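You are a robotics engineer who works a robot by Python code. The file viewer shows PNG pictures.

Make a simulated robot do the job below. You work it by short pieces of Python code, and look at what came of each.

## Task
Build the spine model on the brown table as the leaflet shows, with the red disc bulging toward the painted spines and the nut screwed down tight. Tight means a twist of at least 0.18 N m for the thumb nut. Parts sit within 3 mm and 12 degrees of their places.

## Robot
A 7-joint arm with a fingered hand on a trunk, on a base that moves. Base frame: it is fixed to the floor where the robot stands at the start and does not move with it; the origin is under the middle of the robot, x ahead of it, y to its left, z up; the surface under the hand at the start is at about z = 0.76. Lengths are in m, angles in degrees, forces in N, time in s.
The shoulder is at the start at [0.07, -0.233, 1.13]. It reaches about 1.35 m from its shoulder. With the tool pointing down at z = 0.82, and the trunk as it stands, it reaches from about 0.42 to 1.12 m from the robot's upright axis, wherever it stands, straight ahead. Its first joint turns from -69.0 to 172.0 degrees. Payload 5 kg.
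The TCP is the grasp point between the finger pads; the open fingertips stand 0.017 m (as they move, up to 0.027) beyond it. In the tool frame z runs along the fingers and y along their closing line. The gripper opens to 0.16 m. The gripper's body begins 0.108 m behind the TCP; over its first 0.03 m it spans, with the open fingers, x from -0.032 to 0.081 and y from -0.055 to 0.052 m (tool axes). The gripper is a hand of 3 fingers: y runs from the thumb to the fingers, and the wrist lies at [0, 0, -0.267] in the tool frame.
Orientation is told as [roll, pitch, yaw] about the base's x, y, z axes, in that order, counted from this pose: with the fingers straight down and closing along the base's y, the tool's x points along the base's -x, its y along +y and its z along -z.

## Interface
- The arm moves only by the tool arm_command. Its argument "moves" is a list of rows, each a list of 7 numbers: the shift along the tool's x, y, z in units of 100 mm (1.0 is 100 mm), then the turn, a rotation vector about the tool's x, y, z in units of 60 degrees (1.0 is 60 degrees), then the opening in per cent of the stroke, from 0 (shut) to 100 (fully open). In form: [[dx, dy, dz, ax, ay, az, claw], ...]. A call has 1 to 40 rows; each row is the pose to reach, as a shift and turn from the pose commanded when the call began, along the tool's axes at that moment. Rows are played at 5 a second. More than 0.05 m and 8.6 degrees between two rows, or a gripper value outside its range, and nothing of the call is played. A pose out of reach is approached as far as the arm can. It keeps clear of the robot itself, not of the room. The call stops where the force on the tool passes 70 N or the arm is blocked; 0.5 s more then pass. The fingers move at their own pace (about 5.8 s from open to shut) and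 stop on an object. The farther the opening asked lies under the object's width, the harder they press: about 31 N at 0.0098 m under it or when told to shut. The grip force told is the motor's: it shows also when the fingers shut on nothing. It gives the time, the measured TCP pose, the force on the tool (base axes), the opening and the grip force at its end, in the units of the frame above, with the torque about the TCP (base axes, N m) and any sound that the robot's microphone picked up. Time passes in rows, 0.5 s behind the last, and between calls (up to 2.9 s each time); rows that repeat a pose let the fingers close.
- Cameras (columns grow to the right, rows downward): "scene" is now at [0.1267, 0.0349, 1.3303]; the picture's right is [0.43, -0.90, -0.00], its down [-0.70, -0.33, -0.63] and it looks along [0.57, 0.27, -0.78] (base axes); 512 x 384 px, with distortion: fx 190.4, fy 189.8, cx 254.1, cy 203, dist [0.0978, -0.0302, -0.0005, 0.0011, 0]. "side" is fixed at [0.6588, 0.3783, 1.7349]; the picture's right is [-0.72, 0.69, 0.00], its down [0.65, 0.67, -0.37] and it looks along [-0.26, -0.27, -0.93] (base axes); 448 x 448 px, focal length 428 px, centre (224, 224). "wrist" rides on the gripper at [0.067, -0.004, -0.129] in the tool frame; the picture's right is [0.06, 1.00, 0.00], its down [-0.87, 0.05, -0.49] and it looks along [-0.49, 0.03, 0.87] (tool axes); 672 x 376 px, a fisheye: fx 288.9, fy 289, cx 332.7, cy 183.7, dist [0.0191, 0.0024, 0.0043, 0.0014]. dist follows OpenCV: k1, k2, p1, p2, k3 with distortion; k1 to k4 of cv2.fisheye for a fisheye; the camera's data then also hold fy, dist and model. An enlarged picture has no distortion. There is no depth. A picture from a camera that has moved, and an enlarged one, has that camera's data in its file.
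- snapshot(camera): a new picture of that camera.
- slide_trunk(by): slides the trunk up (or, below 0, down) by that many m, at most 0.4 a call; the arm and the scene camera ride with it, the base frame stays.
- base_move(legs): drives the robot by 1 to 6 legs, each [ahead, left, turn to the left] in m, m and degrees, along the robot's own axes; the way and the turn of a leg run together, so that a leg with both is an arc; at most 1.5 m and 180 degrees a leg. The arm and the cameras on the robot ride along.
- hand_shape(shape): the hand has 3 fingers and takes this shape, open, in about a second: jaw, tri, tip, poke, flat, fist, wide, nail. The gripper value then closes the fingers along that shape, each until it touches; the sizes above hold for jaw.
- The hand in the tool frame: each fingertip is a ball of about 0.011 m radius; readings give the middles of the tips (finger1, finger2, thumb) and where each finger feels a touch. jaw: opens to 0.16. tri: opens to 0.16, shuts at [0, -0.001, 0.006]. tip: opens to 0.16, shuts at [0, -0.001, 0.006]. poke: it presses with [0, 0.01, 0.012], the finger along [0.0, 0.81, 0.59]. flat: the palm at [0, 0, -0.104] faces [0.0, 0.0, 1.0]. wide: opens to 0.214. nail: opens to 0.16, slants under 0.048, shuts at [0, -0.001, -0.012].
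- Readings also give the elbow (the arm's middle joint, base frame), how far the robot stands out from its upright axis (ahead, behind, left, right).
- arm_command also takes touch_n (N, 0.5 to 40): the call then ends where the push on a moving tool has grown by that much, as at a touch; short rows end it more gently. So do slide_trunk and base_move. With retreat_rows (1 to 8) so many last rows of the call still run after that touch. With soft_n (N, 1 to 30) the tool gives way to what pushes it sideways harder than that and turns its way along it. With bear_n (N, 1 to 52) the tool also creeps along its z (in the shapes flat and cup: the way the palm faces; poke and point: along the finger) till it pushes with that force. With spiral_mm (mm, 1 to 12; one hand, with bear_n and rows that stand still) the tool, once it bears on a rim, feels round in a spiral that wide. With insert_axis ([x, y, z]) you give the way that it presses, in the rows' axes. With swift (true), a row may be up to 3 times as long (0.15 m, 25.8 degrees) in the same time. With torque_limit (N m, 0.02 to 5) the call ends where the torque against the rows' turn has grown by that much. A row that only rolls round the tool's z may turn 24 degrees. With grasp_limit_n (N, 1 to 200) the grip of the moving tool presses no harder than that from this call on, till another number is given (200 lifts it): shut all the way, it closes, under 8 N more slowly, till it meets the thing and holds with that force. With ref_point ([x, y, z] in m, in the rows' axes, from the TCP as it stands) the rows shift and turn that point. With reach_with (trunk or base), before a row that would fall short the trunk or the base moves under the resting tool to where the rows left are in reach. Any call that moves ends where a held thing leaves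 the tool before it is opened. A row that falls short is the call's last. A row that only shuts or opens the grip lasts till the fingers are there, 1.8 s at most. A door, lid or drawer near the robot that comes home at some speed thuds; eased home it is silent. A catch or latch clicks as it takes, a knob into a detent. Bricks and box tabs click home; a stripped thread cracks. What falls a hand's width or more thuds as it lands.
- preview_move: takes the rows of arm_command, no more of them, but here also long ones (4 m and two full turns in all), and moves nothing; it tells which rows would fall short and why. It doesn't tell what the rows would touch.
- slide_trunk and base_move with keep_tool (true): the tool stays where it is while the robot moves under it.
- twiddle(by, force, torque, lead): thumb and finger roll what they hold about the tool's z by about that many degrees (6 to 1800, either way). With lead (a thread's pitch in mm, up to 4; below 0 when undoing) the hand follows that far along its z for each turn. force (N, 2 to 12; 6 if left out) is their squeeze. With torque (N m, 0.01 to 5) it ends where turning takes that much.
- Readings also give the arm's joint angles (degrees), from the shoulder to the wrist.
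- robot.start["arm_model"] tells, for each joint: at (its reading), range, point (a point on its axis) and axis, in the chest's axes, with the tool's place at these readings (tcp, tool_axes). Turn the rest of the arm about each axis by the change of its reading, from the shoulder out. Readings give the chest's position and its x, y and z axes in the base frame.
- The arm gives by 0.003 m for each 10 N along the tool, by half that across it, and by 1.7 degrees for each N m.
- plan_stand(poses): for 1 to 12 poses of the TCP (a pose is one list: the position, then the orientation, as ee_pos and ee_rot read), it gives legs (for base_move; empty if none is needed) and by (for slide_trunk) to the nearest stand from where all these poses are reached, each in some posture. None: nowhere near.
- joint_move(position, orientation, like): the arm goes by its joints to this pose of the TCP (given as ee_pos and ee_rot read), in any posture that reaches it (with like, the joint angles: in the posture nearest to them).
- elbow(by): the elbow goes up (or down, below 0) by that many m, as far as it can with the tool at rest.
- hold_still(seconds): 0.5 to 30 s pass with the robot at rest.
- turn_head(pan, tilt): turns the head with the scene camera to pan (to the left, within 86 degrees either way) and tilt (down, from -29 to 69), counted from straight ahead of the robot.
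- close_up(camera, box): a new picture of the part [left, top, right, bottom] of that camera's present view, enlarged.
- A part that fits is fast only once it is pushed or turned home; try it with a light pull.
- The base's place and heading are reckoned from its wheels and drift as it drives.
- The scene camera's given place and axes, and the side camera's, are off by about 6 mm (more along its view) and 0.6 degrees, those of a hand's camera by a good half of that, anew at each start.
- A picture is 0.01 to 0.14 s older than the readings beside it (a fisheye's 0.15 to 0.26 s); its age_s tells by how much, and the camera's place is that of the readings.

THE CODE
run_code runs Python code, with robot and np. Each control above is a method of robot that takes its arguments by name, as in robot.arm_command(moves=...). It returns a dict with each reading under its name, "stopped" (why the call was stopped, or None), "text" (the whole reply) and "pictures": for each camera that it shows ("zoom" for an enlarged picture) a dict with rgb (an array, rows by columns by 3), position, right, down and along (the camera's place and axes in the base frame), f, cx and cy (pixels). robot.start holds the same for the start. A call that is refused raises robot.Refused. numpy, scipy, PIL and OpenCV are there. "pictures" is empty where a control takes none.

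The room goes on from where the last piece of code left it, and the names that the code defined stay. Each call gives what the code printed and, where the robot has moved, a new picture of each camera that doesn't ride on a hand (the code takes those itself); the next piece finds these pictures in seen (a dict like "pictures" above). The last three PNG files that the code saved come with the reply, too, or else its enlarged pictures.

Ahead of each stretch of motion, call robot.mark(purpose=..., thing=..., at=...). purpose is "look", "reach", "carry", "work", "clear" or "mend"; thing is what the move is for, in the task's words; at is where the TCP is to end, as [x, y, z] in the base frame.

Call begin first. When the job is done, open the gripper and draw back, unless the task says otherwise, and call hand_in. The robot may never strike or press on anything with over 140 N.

Request:
begin()

```text
The code runs in /workdir/runs/start0.
time: 0.0
ee_pos: [0.29, 0.3839, 1.1349]
ee_rot: [-0.1, 0.1, -0.1]
wrist_force: [-0.3, -0.5, -0.4]
ft_torque: [-0.02, -0.01, -0.02]
width: 0.16
grip_force: 0.1
shape: jaw
fingertips: [[0.0145, 0.0903, 0.0076], [-0.0155, 0.0896, 0.0069], [-0.0002, -0.0923, 0.0055]]
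joint angles: [132.0, -18.3, -71.9, 100.6, -83.7, 39.0, 127.6]
elbow: [0.4477, -0.0219, 1.4899]
trunk travel left (down, up): [-0.52, 0.42]
robot x, y, heading: [0.0021, 0.0024, -0.1]
stands out: [0.556, 0.28, 0.486, 0.32]
chest position: [0.0043, 0.0003, 1.1297]
chest axes: [[1.0, 0.0, -0.003], [0.0, 1.0, -0.0003], [0.003, 0.0003, 1.0]]
head pan, tilt: [25.4, 50.8]
at 0 s; pictures: scene, side
```

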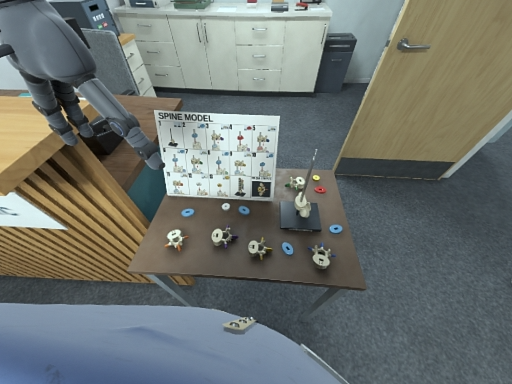

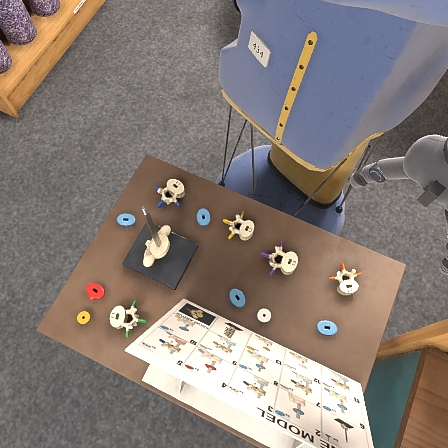

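```python
from PIL import Image
import cv2
def save(p,name,scale=1):
    im=Image.fromarray(p['rgb'])
    if scale!=1: im=im.resize((int(im.width*scale),int(im.height*scale)),Image.LANCZOS)
    im.save(name)
def cu(cam,box,name,scale=1):
    r=robot.close_up(camera=cam,box=box)
    p=r['pictures']['zoom']; save(p,name,scale); return p
print(robot.start.keys())
print(robot.start['arm_model'])
p=cu('scene',[150,105,285,205],'leaf.png',2)
print(p['rgb'].shape, {k:v for k,v in p.items() if k!='rgb'})
```

```text
dict_keys(['stopped', 'text', 'time', 'ee_pos', 'ee_rot', 'wrist_force', 'ft_torque', 'width', 'grip_force', 'shape', 'fingertips', 'joint angles', 'elbow', 'trunk travel left (down, up)', 'robot x, y, heading', 'stands out', 'chest position', 'chest axes', 'head pan, tilt', 'pictures', 'arm_model'])
{'at': [132.04, -18.31, -71.91, 100.58, -83.68, 39.0, 127.63], 'range': [[-66.0, 170.0], [-23.0, 147.0], [-147.0, 147.0], [2.0, 144.0], [-84.0, 84.0], [-115.0, 115.0], [-172.0, 172.0]], 'point': [[0.0667, -0.1456, 0.0007], [0.0667, -0.2335, 0.0007], [0.1851, -0.1807, 0.1081], [0.4454, -0.0232, 0.36], [0.2345, 0.3465, 0.3465], [0.2818, 0.3827, 0.2735], [0.2821, 0.3827, 0.2185]], 'axis': [[0.0, -1.0, -0.0003], [0.6718, 0.0002, -0.7407], [0.7032, 0.3139, 0.6379], [-0.5664, -0.295, 0.7696], [0.6124, 0.4743, 0.6325], [-0.6106, 0.7919, -0.0027], [0.0048, 0.0003, -1.0]], 'slides': [False, False, False, False, False, False, False], 'tcp': [0.2831, 0.3828, 0.0068], 'tool_axes': [[-1.0, -0.0001, -0.0048], [-0.0001, 1.0, 0.0003], [0.0048, 0.0003, -1.0]]}
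(384, 512, 3) {'position': array([0.1267, 0.0349, 1.3303]), 'right': array([ 0.4287, -0.9034, -0.001 ]), 'down': array([-0.7023, -0.3326, -0.6294]), 'along': array([ 0.5683,  0.2705, -0.7771]), 'f': 735.8, 'cx': 392.9, 'cy': 373.0, 'age_s': 0.032}
at 0 s; pictures: leaf.png
```

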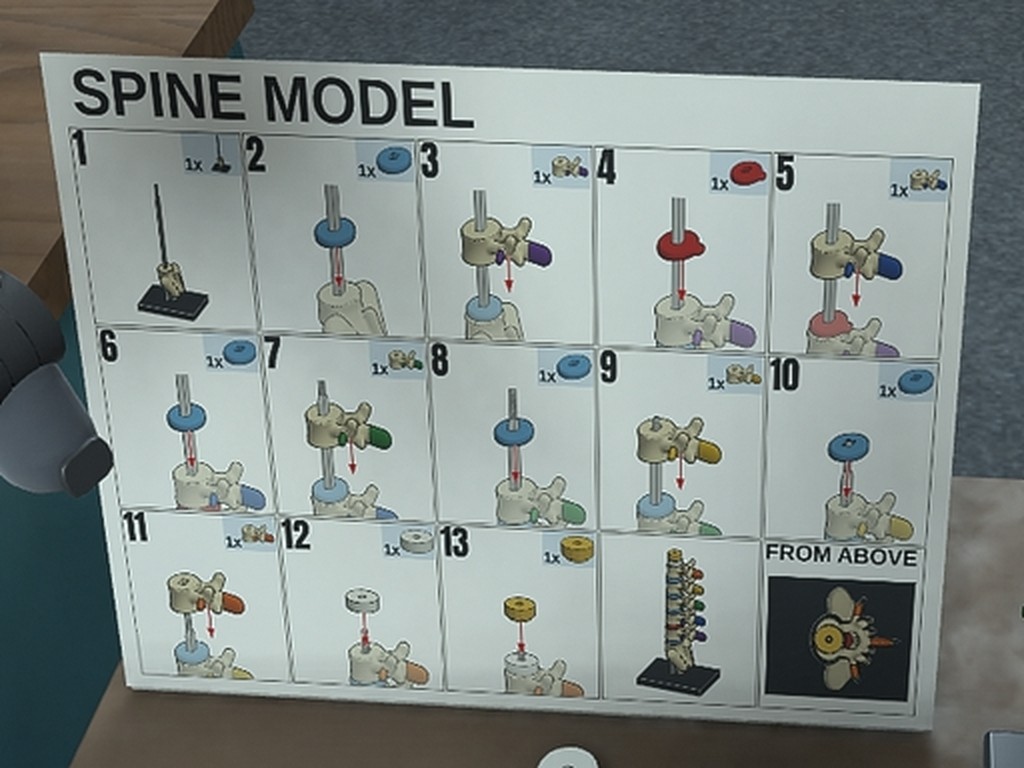

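```python
p=cu('scene',[155,118,235,178],'l1.png',2.5)
p=cu('scene',[205,118,285,178],'l2.png',2.5)
p=cu('scene',[225,167,281,205],'l3.png',2.5)
```

```text
at 0 s; pictures: l1.png, l2.png, l3.png
```

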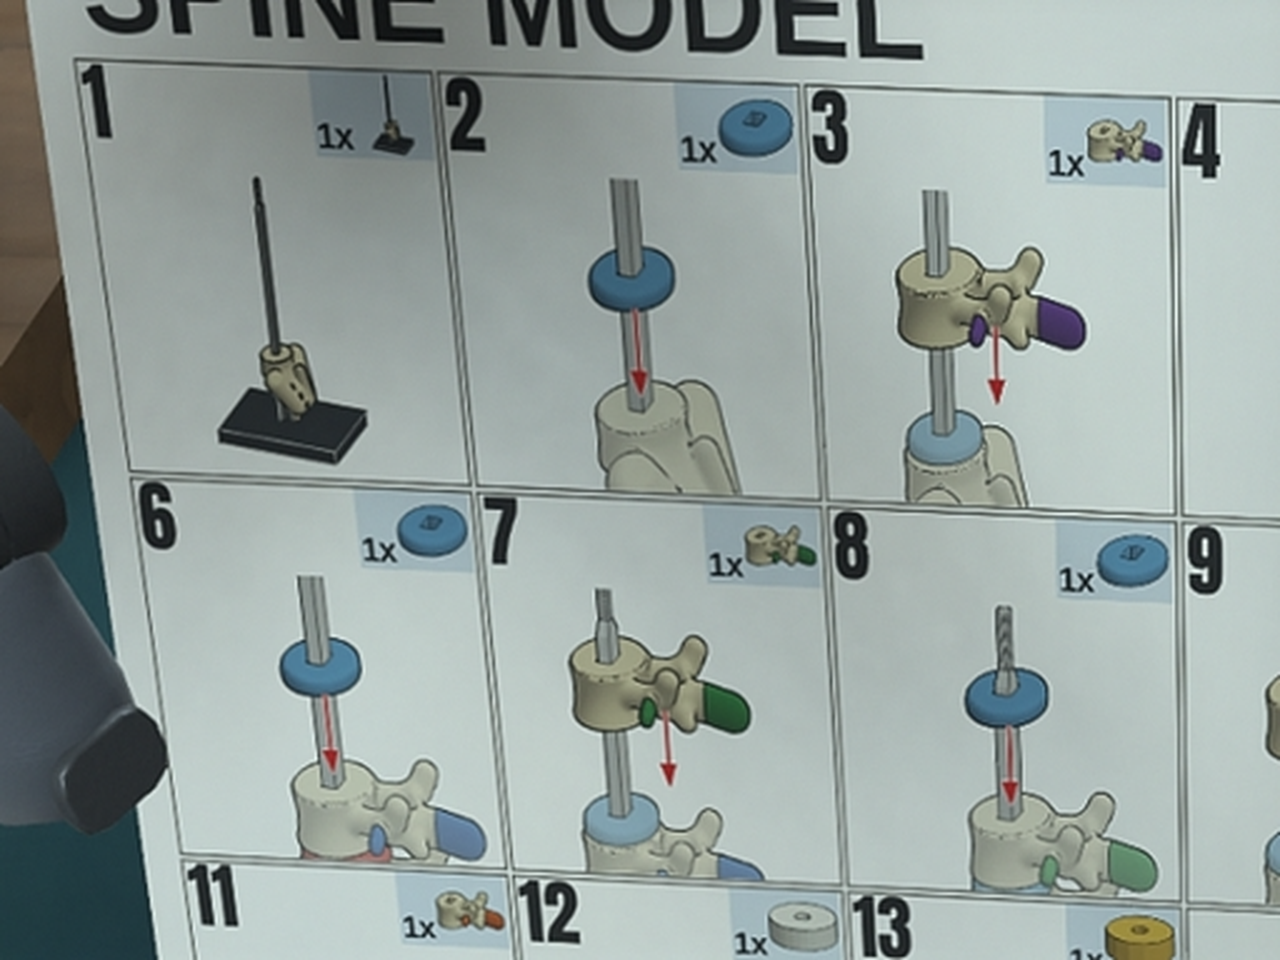

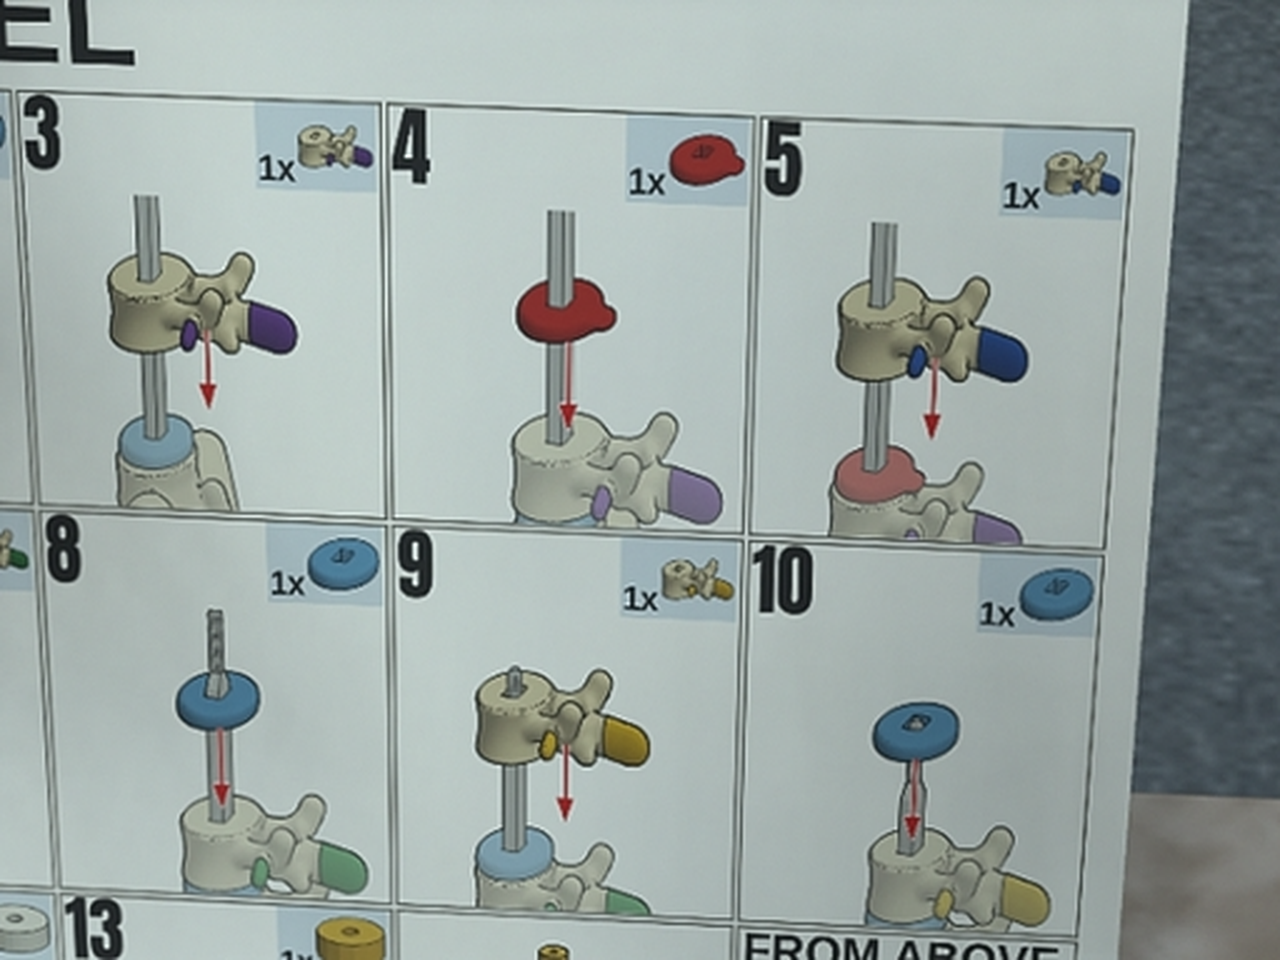

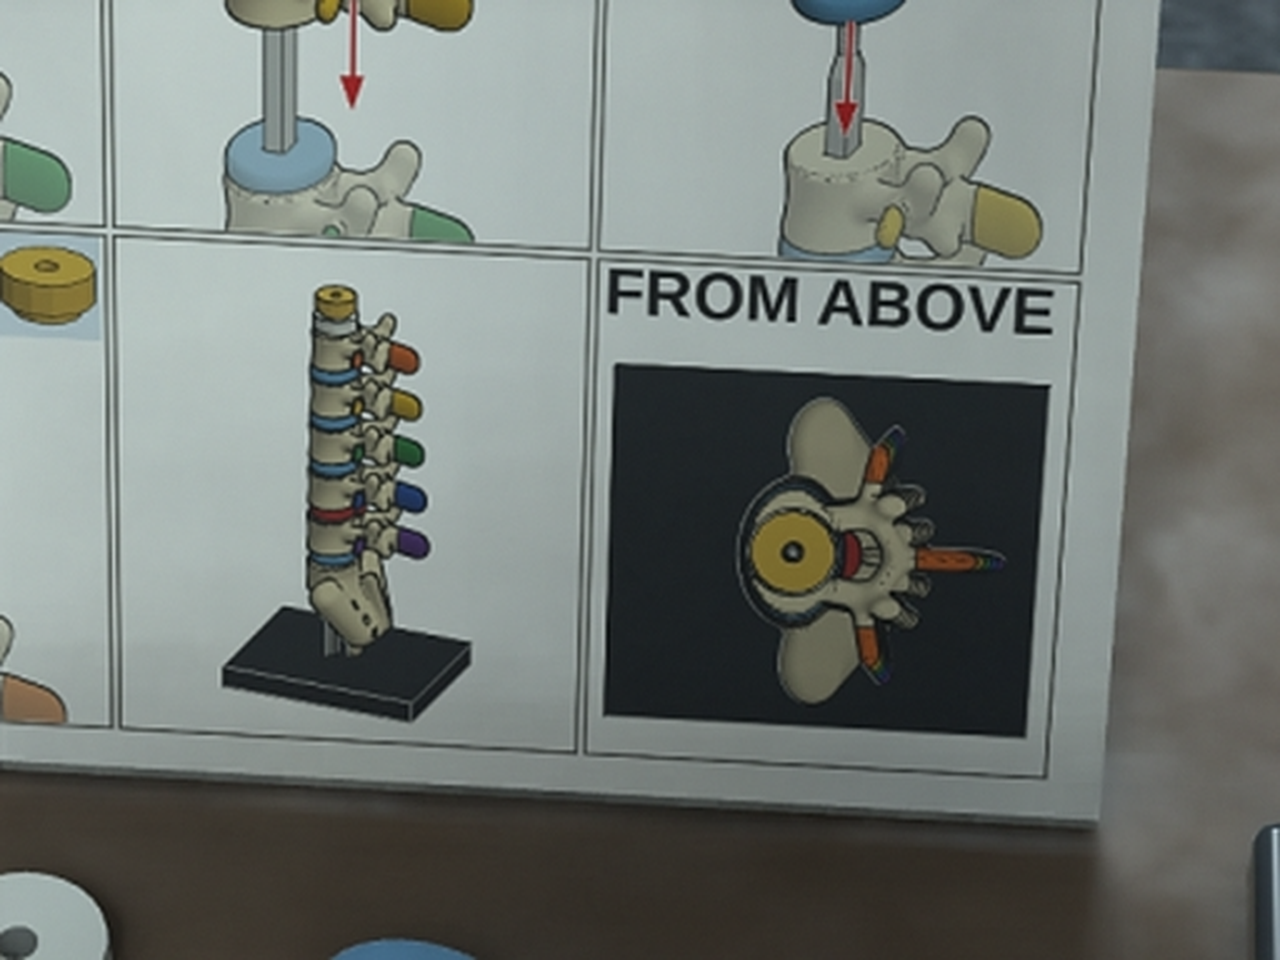

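```python
p=cu('scene',[160,167,230,205],'l3.png',2.5)
p=cu('side',[60,160,240,340],'s1.png',2.5)
p=cu('side',[200,180,380,360],'s2.png',2.5)
```

```text
at 0 s; pictures: l3.png, s1.png, s2.png
```

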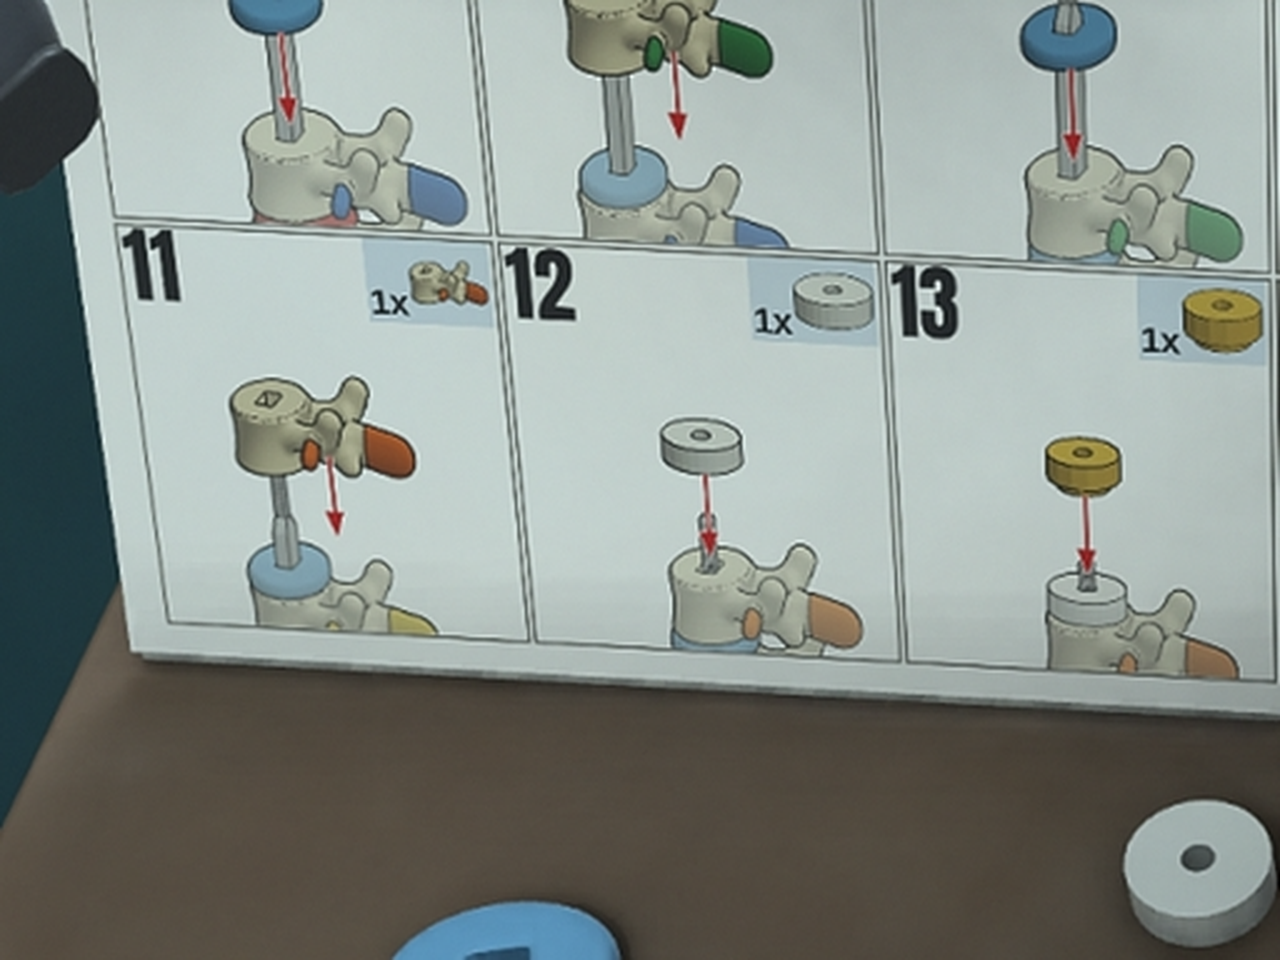

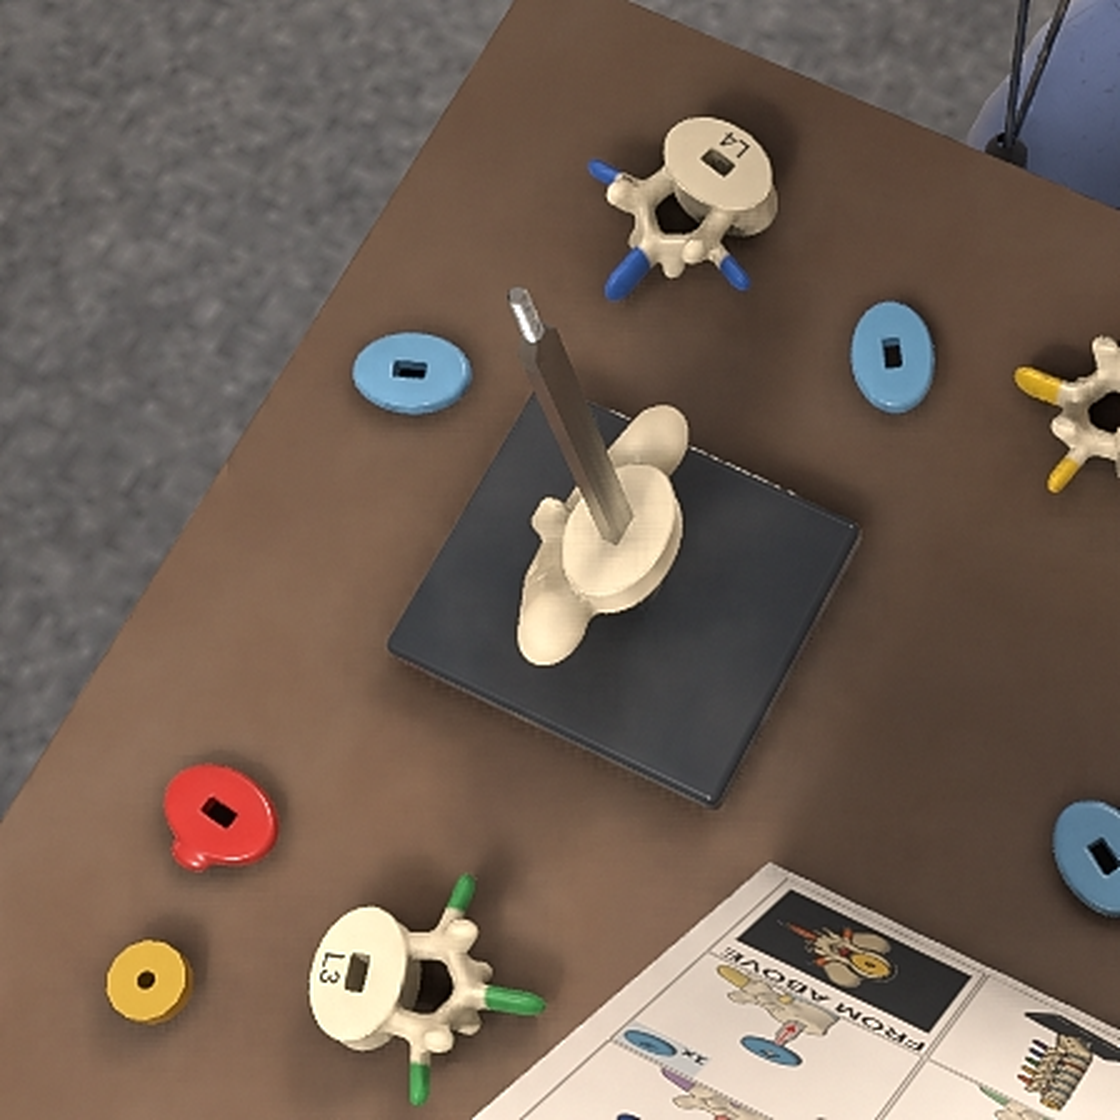

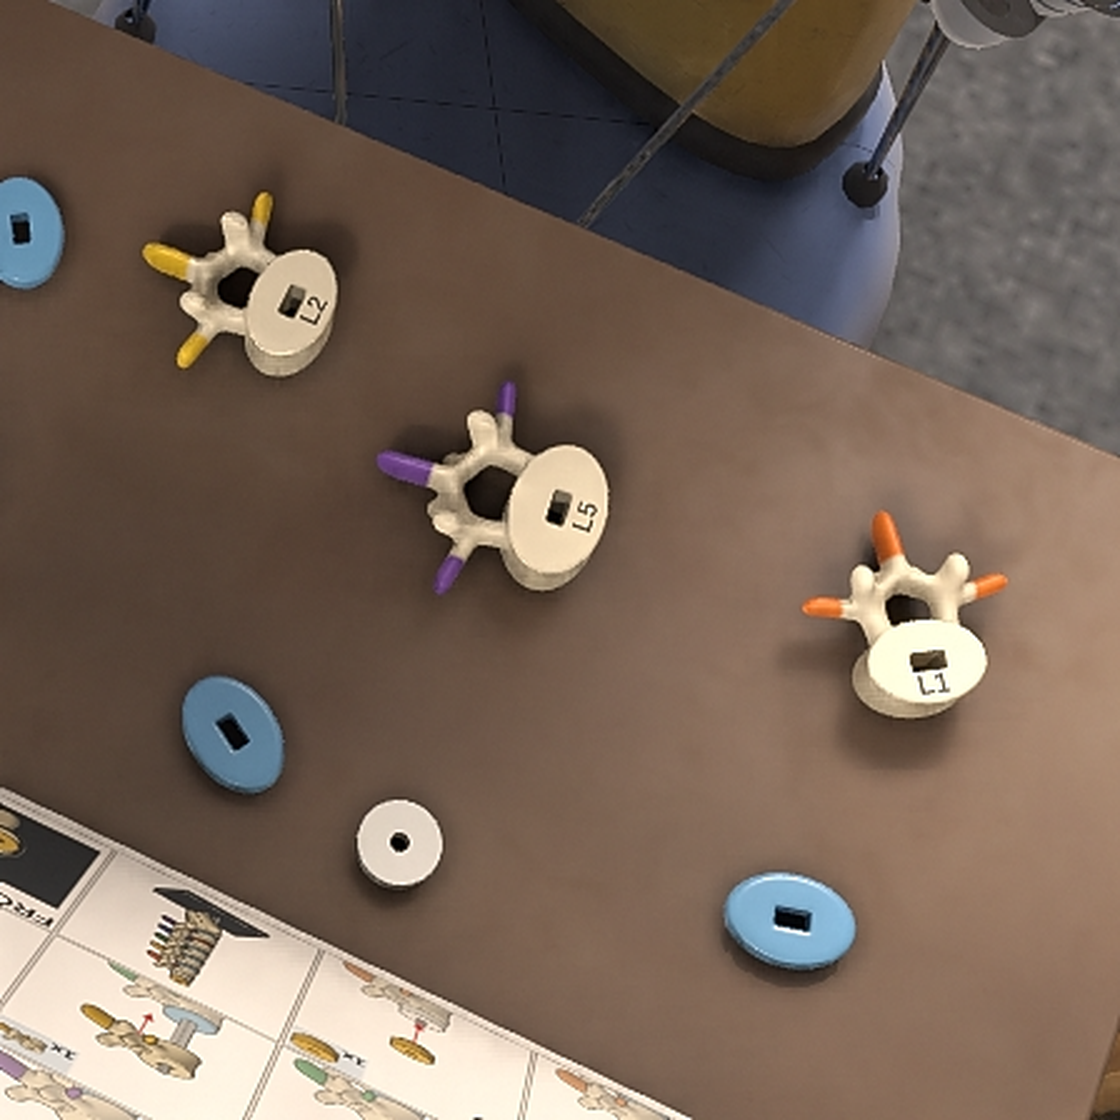

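```python
p=cu('scene',[250,140,380,240],'l3.png',2.5)
p=cu('scene',[150,190,270,280],'s1.png',2.5)
p=cu('scene',[240,195,360,285],'s2.png',2.5)
```

```text
at 0 s; pictures: l3.png, s1.png, s2.png
```

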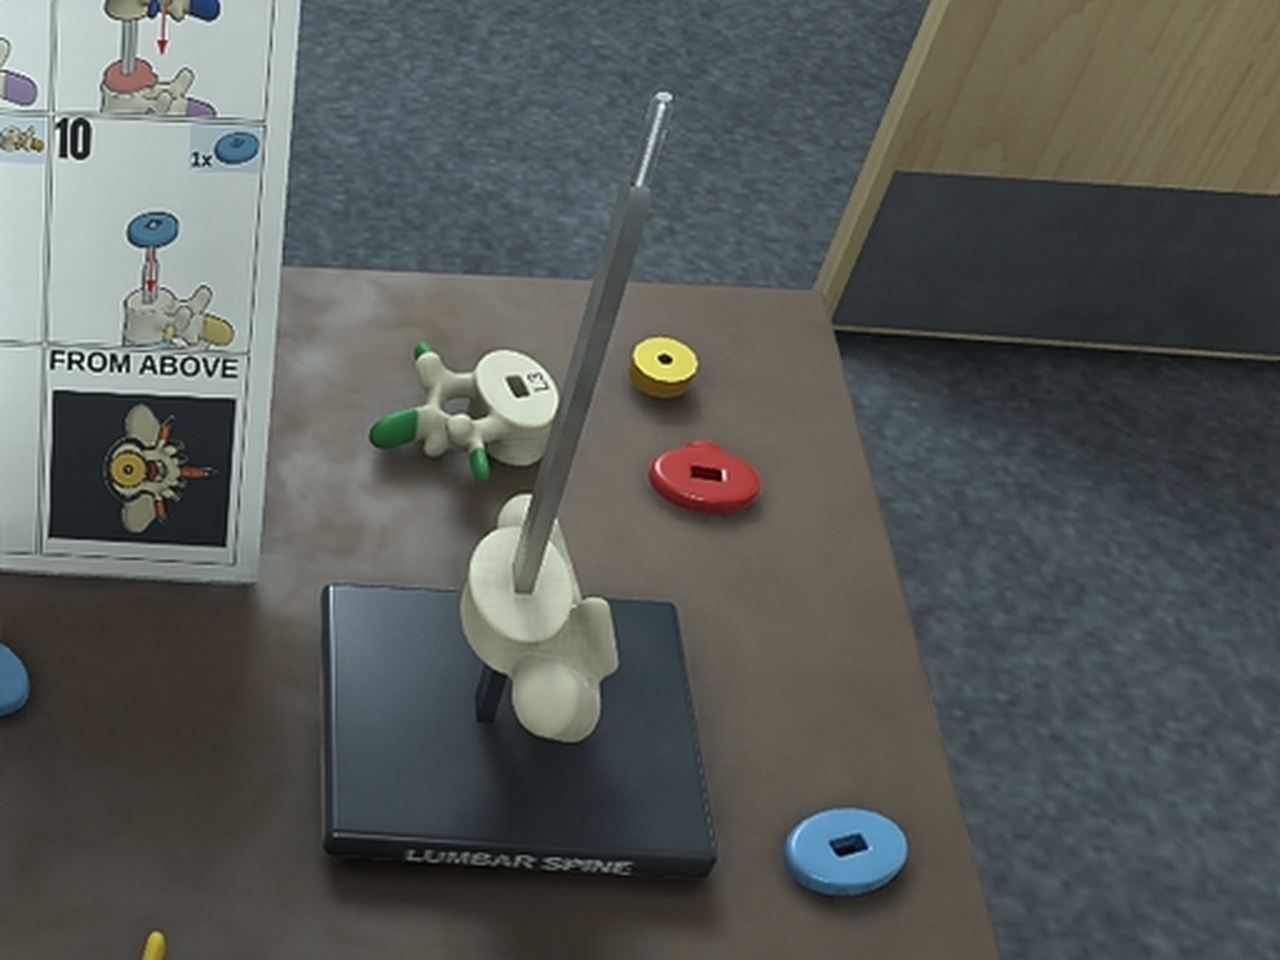

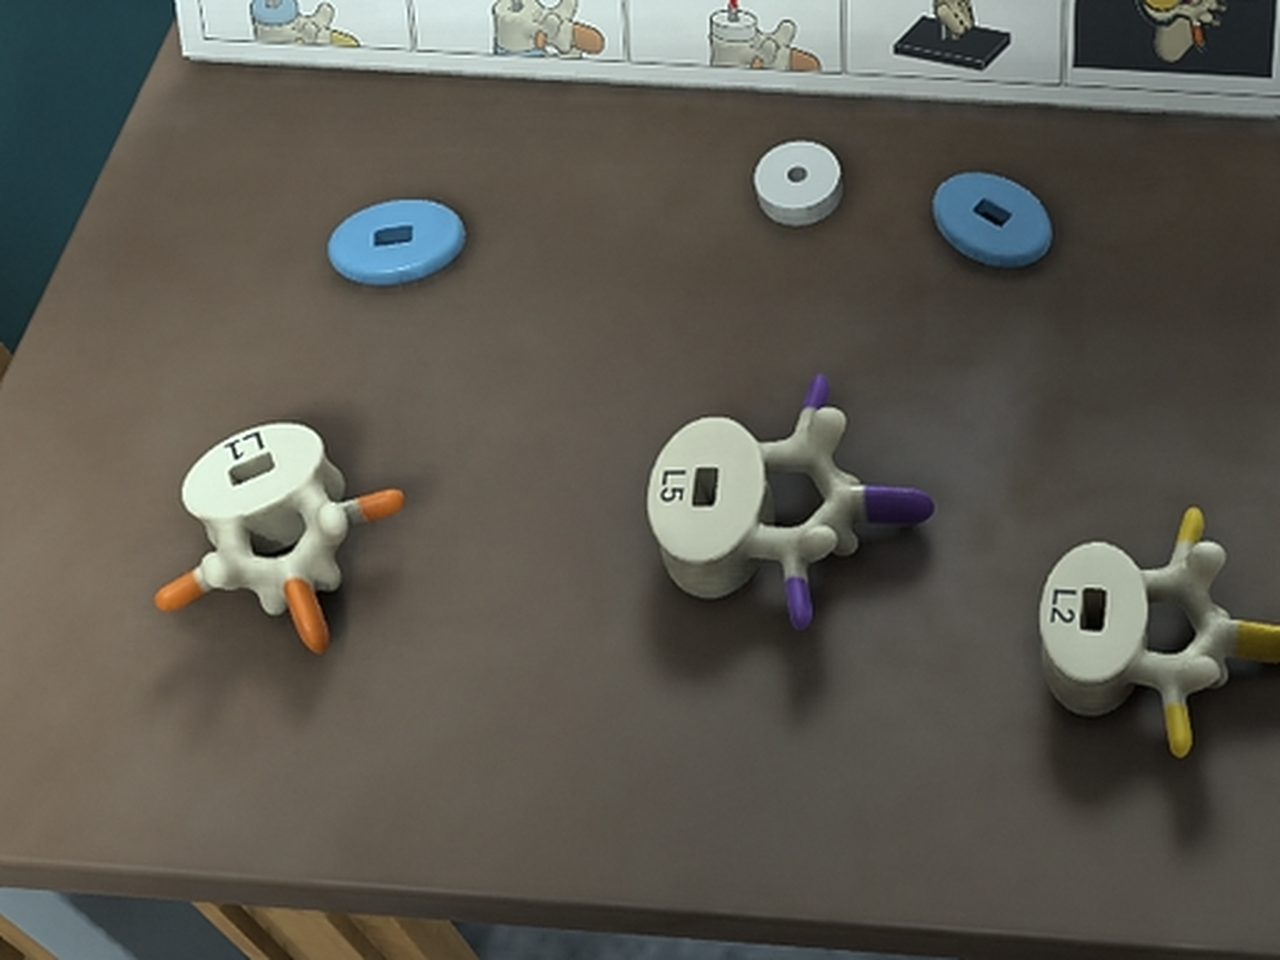

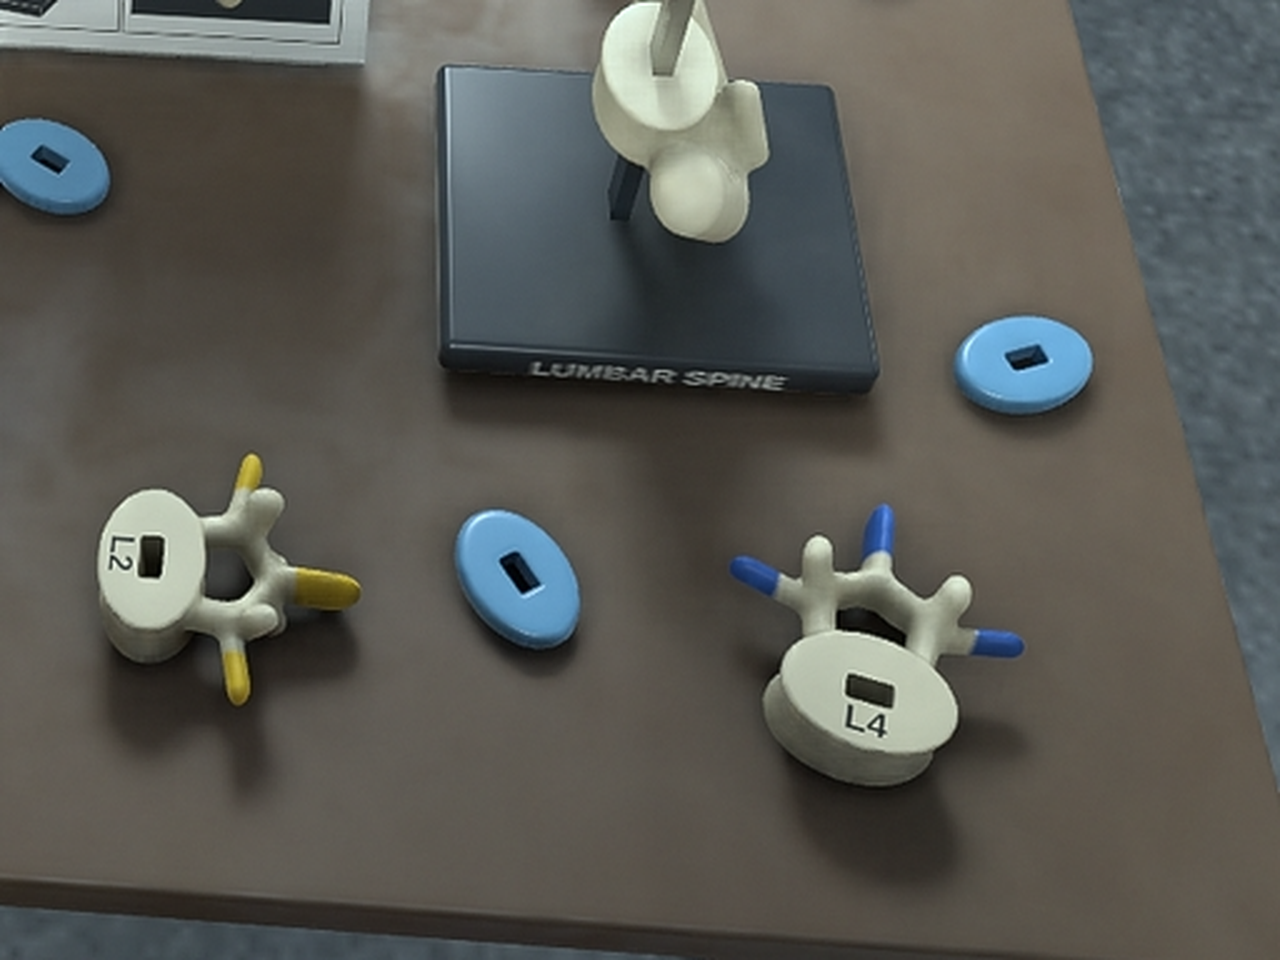

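```python
def ray(p,u,v):
    d=np.array(p['along'])+np.array(p['right'])*(u-p['cx'])/p['f']+np.array(p['down'])*(v-p['cy'])/p.get('fy',p['f'])
    return np.array(p['position']),d/np.linalg.norm(d)
def onz(p,u,v,z):
    o,d=ray(p,u,v); return o+d*(z-o[2])/d[2]
def proj(p,X):
    X=np.asarray(X,float)-np.array(p['position'])
    R=np.array([p['right'],p['down'],p['along']]); c=X@np.linalg.inv(R)
    return np.stack([p['cx']+p['f']*c[...,0]/c[...,2],p['cy']+p.get('fy',p['f'])*c[...,1]/c[...,2]],-1)
def tri(rays):
    A=np.zeros((3,3));b=np.zeros(3)
    for o,d in rays:
        M=np.eye(3)-np.outer(d,d);A+=M;b+=M@o
    X=np.linalg.solve(A,b)
    return X,[float(np.linalg.norm(np.cross(X-o,d))) for o,d in rays]
S0=robot.start['pictures']
for k in S0: print(k,{a:b for a,b in S0[k].items() if a!='rgb'})
px={'dA':((187,212),(327,327)),'wash':((225,206),(264,315)),'dB':((244,210),(237,298)),'L1':((174,237),(348,284)),'L5':((222,237),(283,260)),'L2':((258,247),(241,227)),'dC':((287,248),(203,217)),'L4':((321,258),(171,191)),'dD':((336,229),(126,220)),'L3':((296,183),(124,317)),'red':((320,189),(95,291)),'nut':((316,178),(84,318)),'tip':((314,157),(146,215)),'sac':((301,205),(159,247))}
Z={}
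for k,(a,b) in px.items():
    Z[k]=(robot.close_up(camera='scene',box=[a[0]-32,a[1]-24,a[0]+32,a[1]+24])['pictures']['zoom'],
          robot.close_up(camera='side',box=[b[0]-28,b[1]-28,b[0]+28,b[1]+28])['pictures']['zoom'])
print(Z['dA'][0]['rgb'].shape,Z['dA'][1]['rgb'].shape,Z['dA'][0]['f'],Z['dA'][1]['f'])
def sheet(keys,name):
    rows=[]
    for k in keys:
        a,b=Z[k]; A=np.zeros((448,512,3),np.uint8);A[:384]=a['rgb']
        rows.append(np.hstack([A,b['rgb']]))
    Image.fromarray(np.vstack(rows)).save(name)
sheet(['tip','sac'],'a.png');sheet(['nut','wash','red'],'b.png');sheet(['L5','dC','L4'],'c.png')
```

```text
scene {'position': array([0.1267, 0.0349, 1.3303]), 'right': array([ 0.4287, -0.9034, -0.001 ]), 'down': array([-0.7023, -0.3326, -0.6294]), 'along': array([ 0.5683,  0.2705, -0.7771]), 'f': 190.4, 'cx': 254.1, 'cy': 203.0, 'fy': 189.8, 'dist': array([ 0.0978, -0.0302, -0.0005,  0.0011,  0.    ]), 'model': 'radial', 'age_s': 0.032}
wrist {'position': array([0.2237, 0.3779, 1.2648]), 'right': array([-6.300e-02,  9.981e-01,  4.000e-04]), 'down': array([0.8694, 0.0547, 0.4911]), 'along': array([ 0.4901,  0.0313, -0.8711]), 'f': 288.9, 'cx': 332.7, 'cy': 183.7, 'fy': 289.0, 'dist': array([0.0191, 0.0024, 0.0043, 0.0014]), 'model': 'fisheye', 'age_s': 0.175}
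side {'position': array([0.6588, 0.3783, 1.7349]), 'right': array([-0.7198,  0.6942,  0.    ]), 'down': array([ 0.6451,  0.6689, -0.3693]), 'along': array([-0.2563, -0.2658, -0.9293]), 'f': 428.2, 'cx': 224.0, 'cy': 224.0, 'age_s': 0.017}
(384, 512, 3) (448, 448, 3) 1526.4 3425.8
at 0 s; pictures: a.png, b.png, c.png
```

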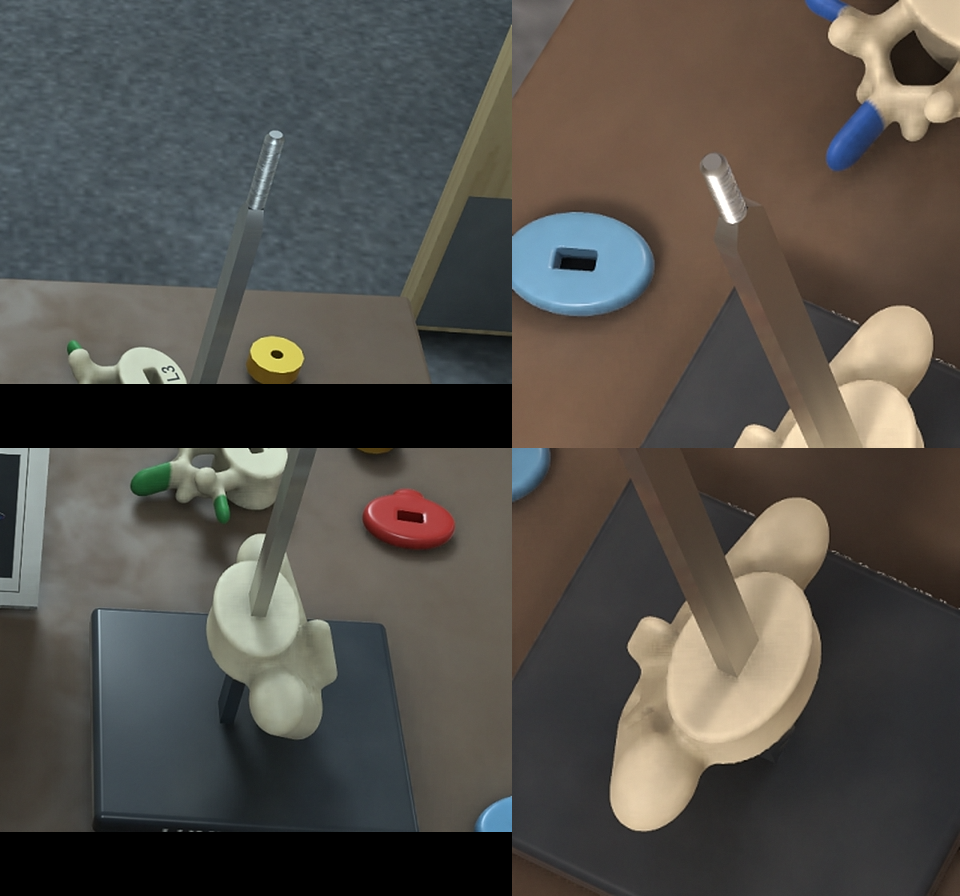

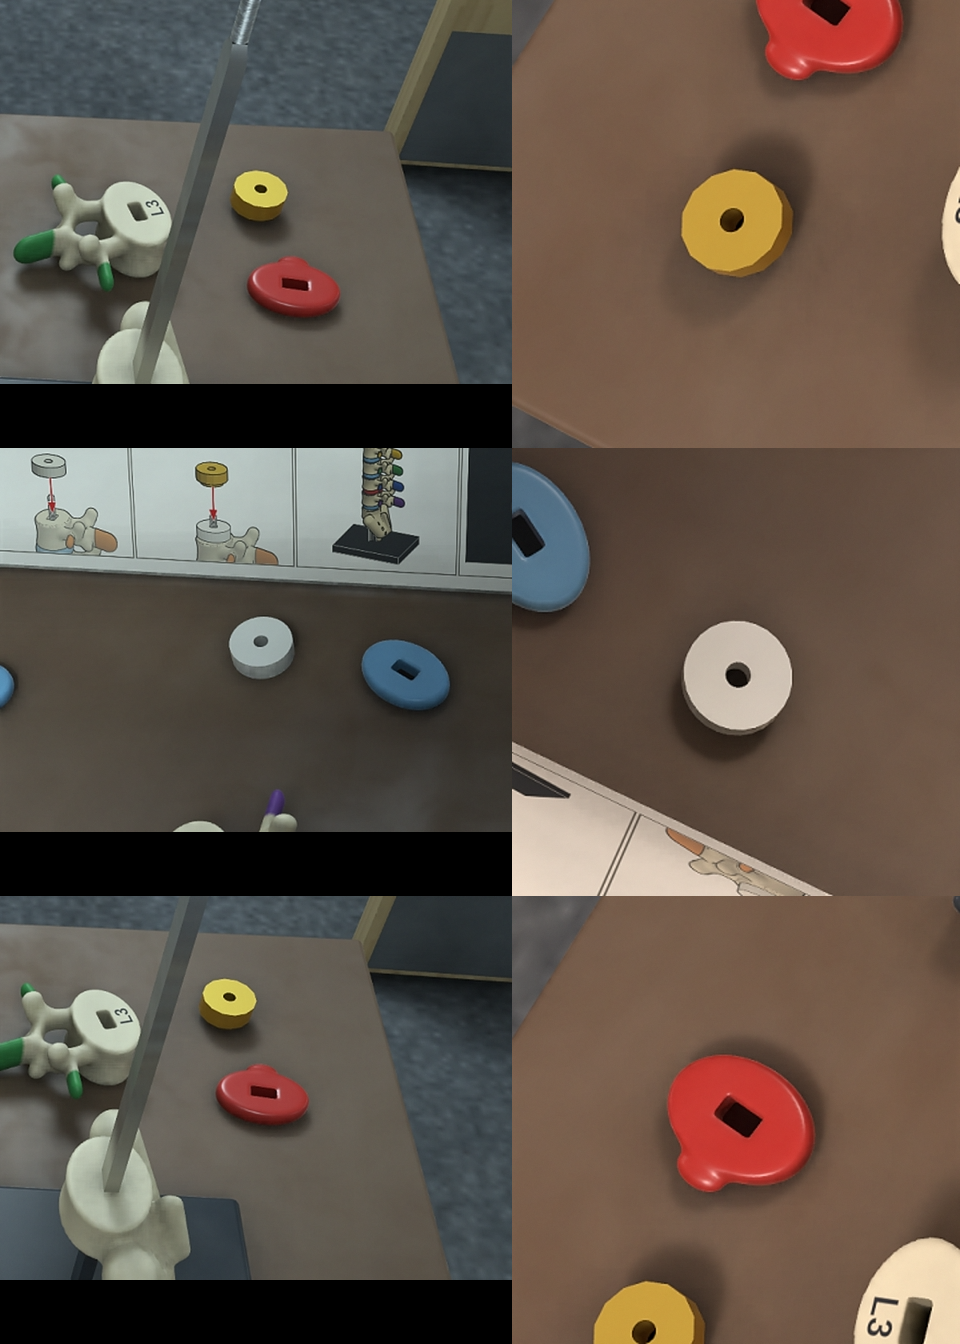

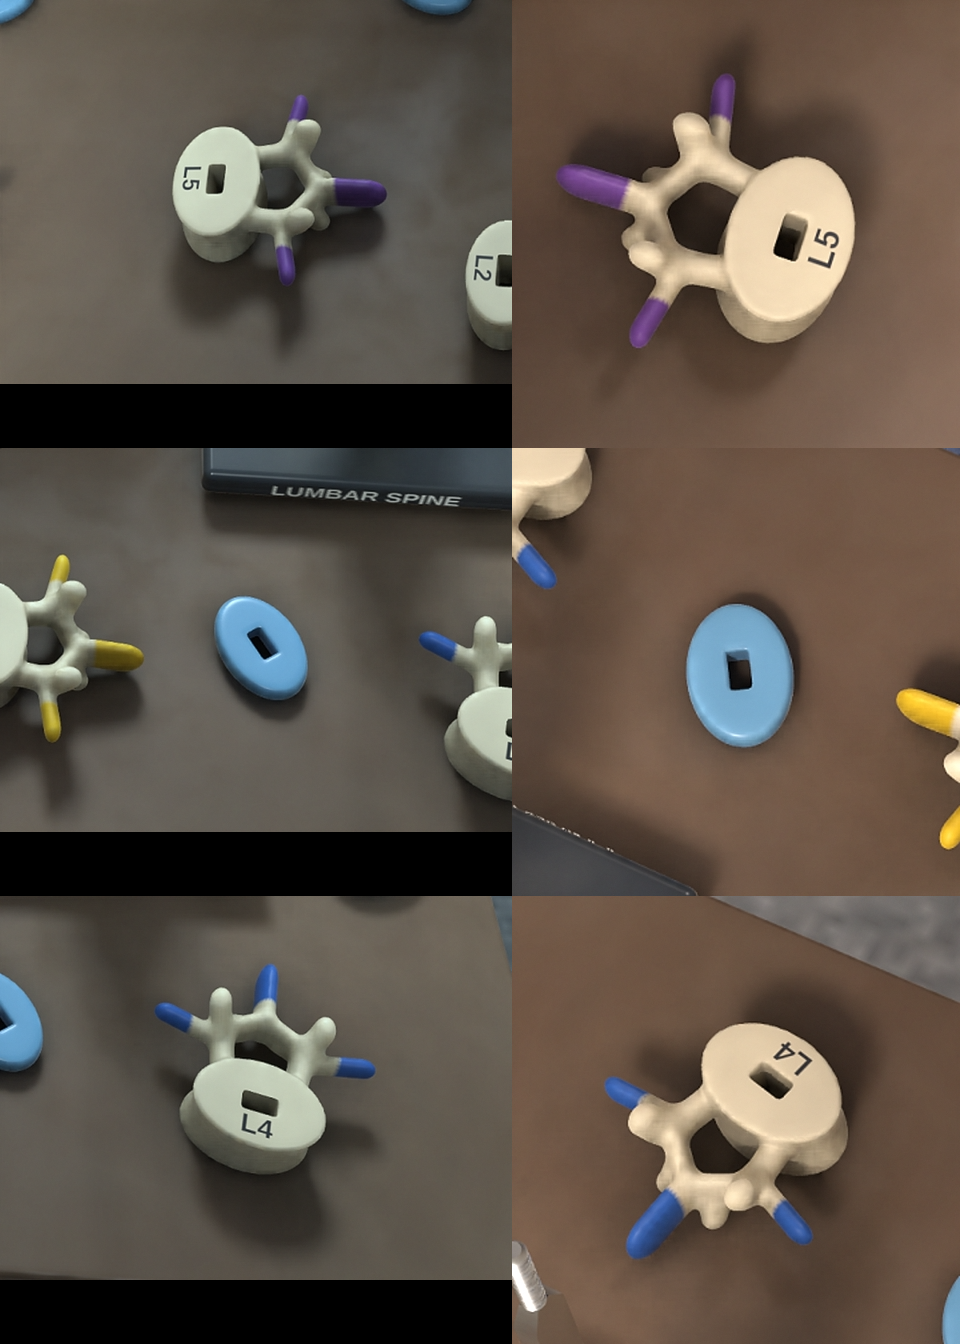

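```python
sheet(['dA','dB','dD'],'a.png');sheet(['L1','L2','L3'],'b.png');save(S0['wrist'],'c.png',1.5)
```

```text
at 0 s; pictures: a.png, b.png, c.png
```

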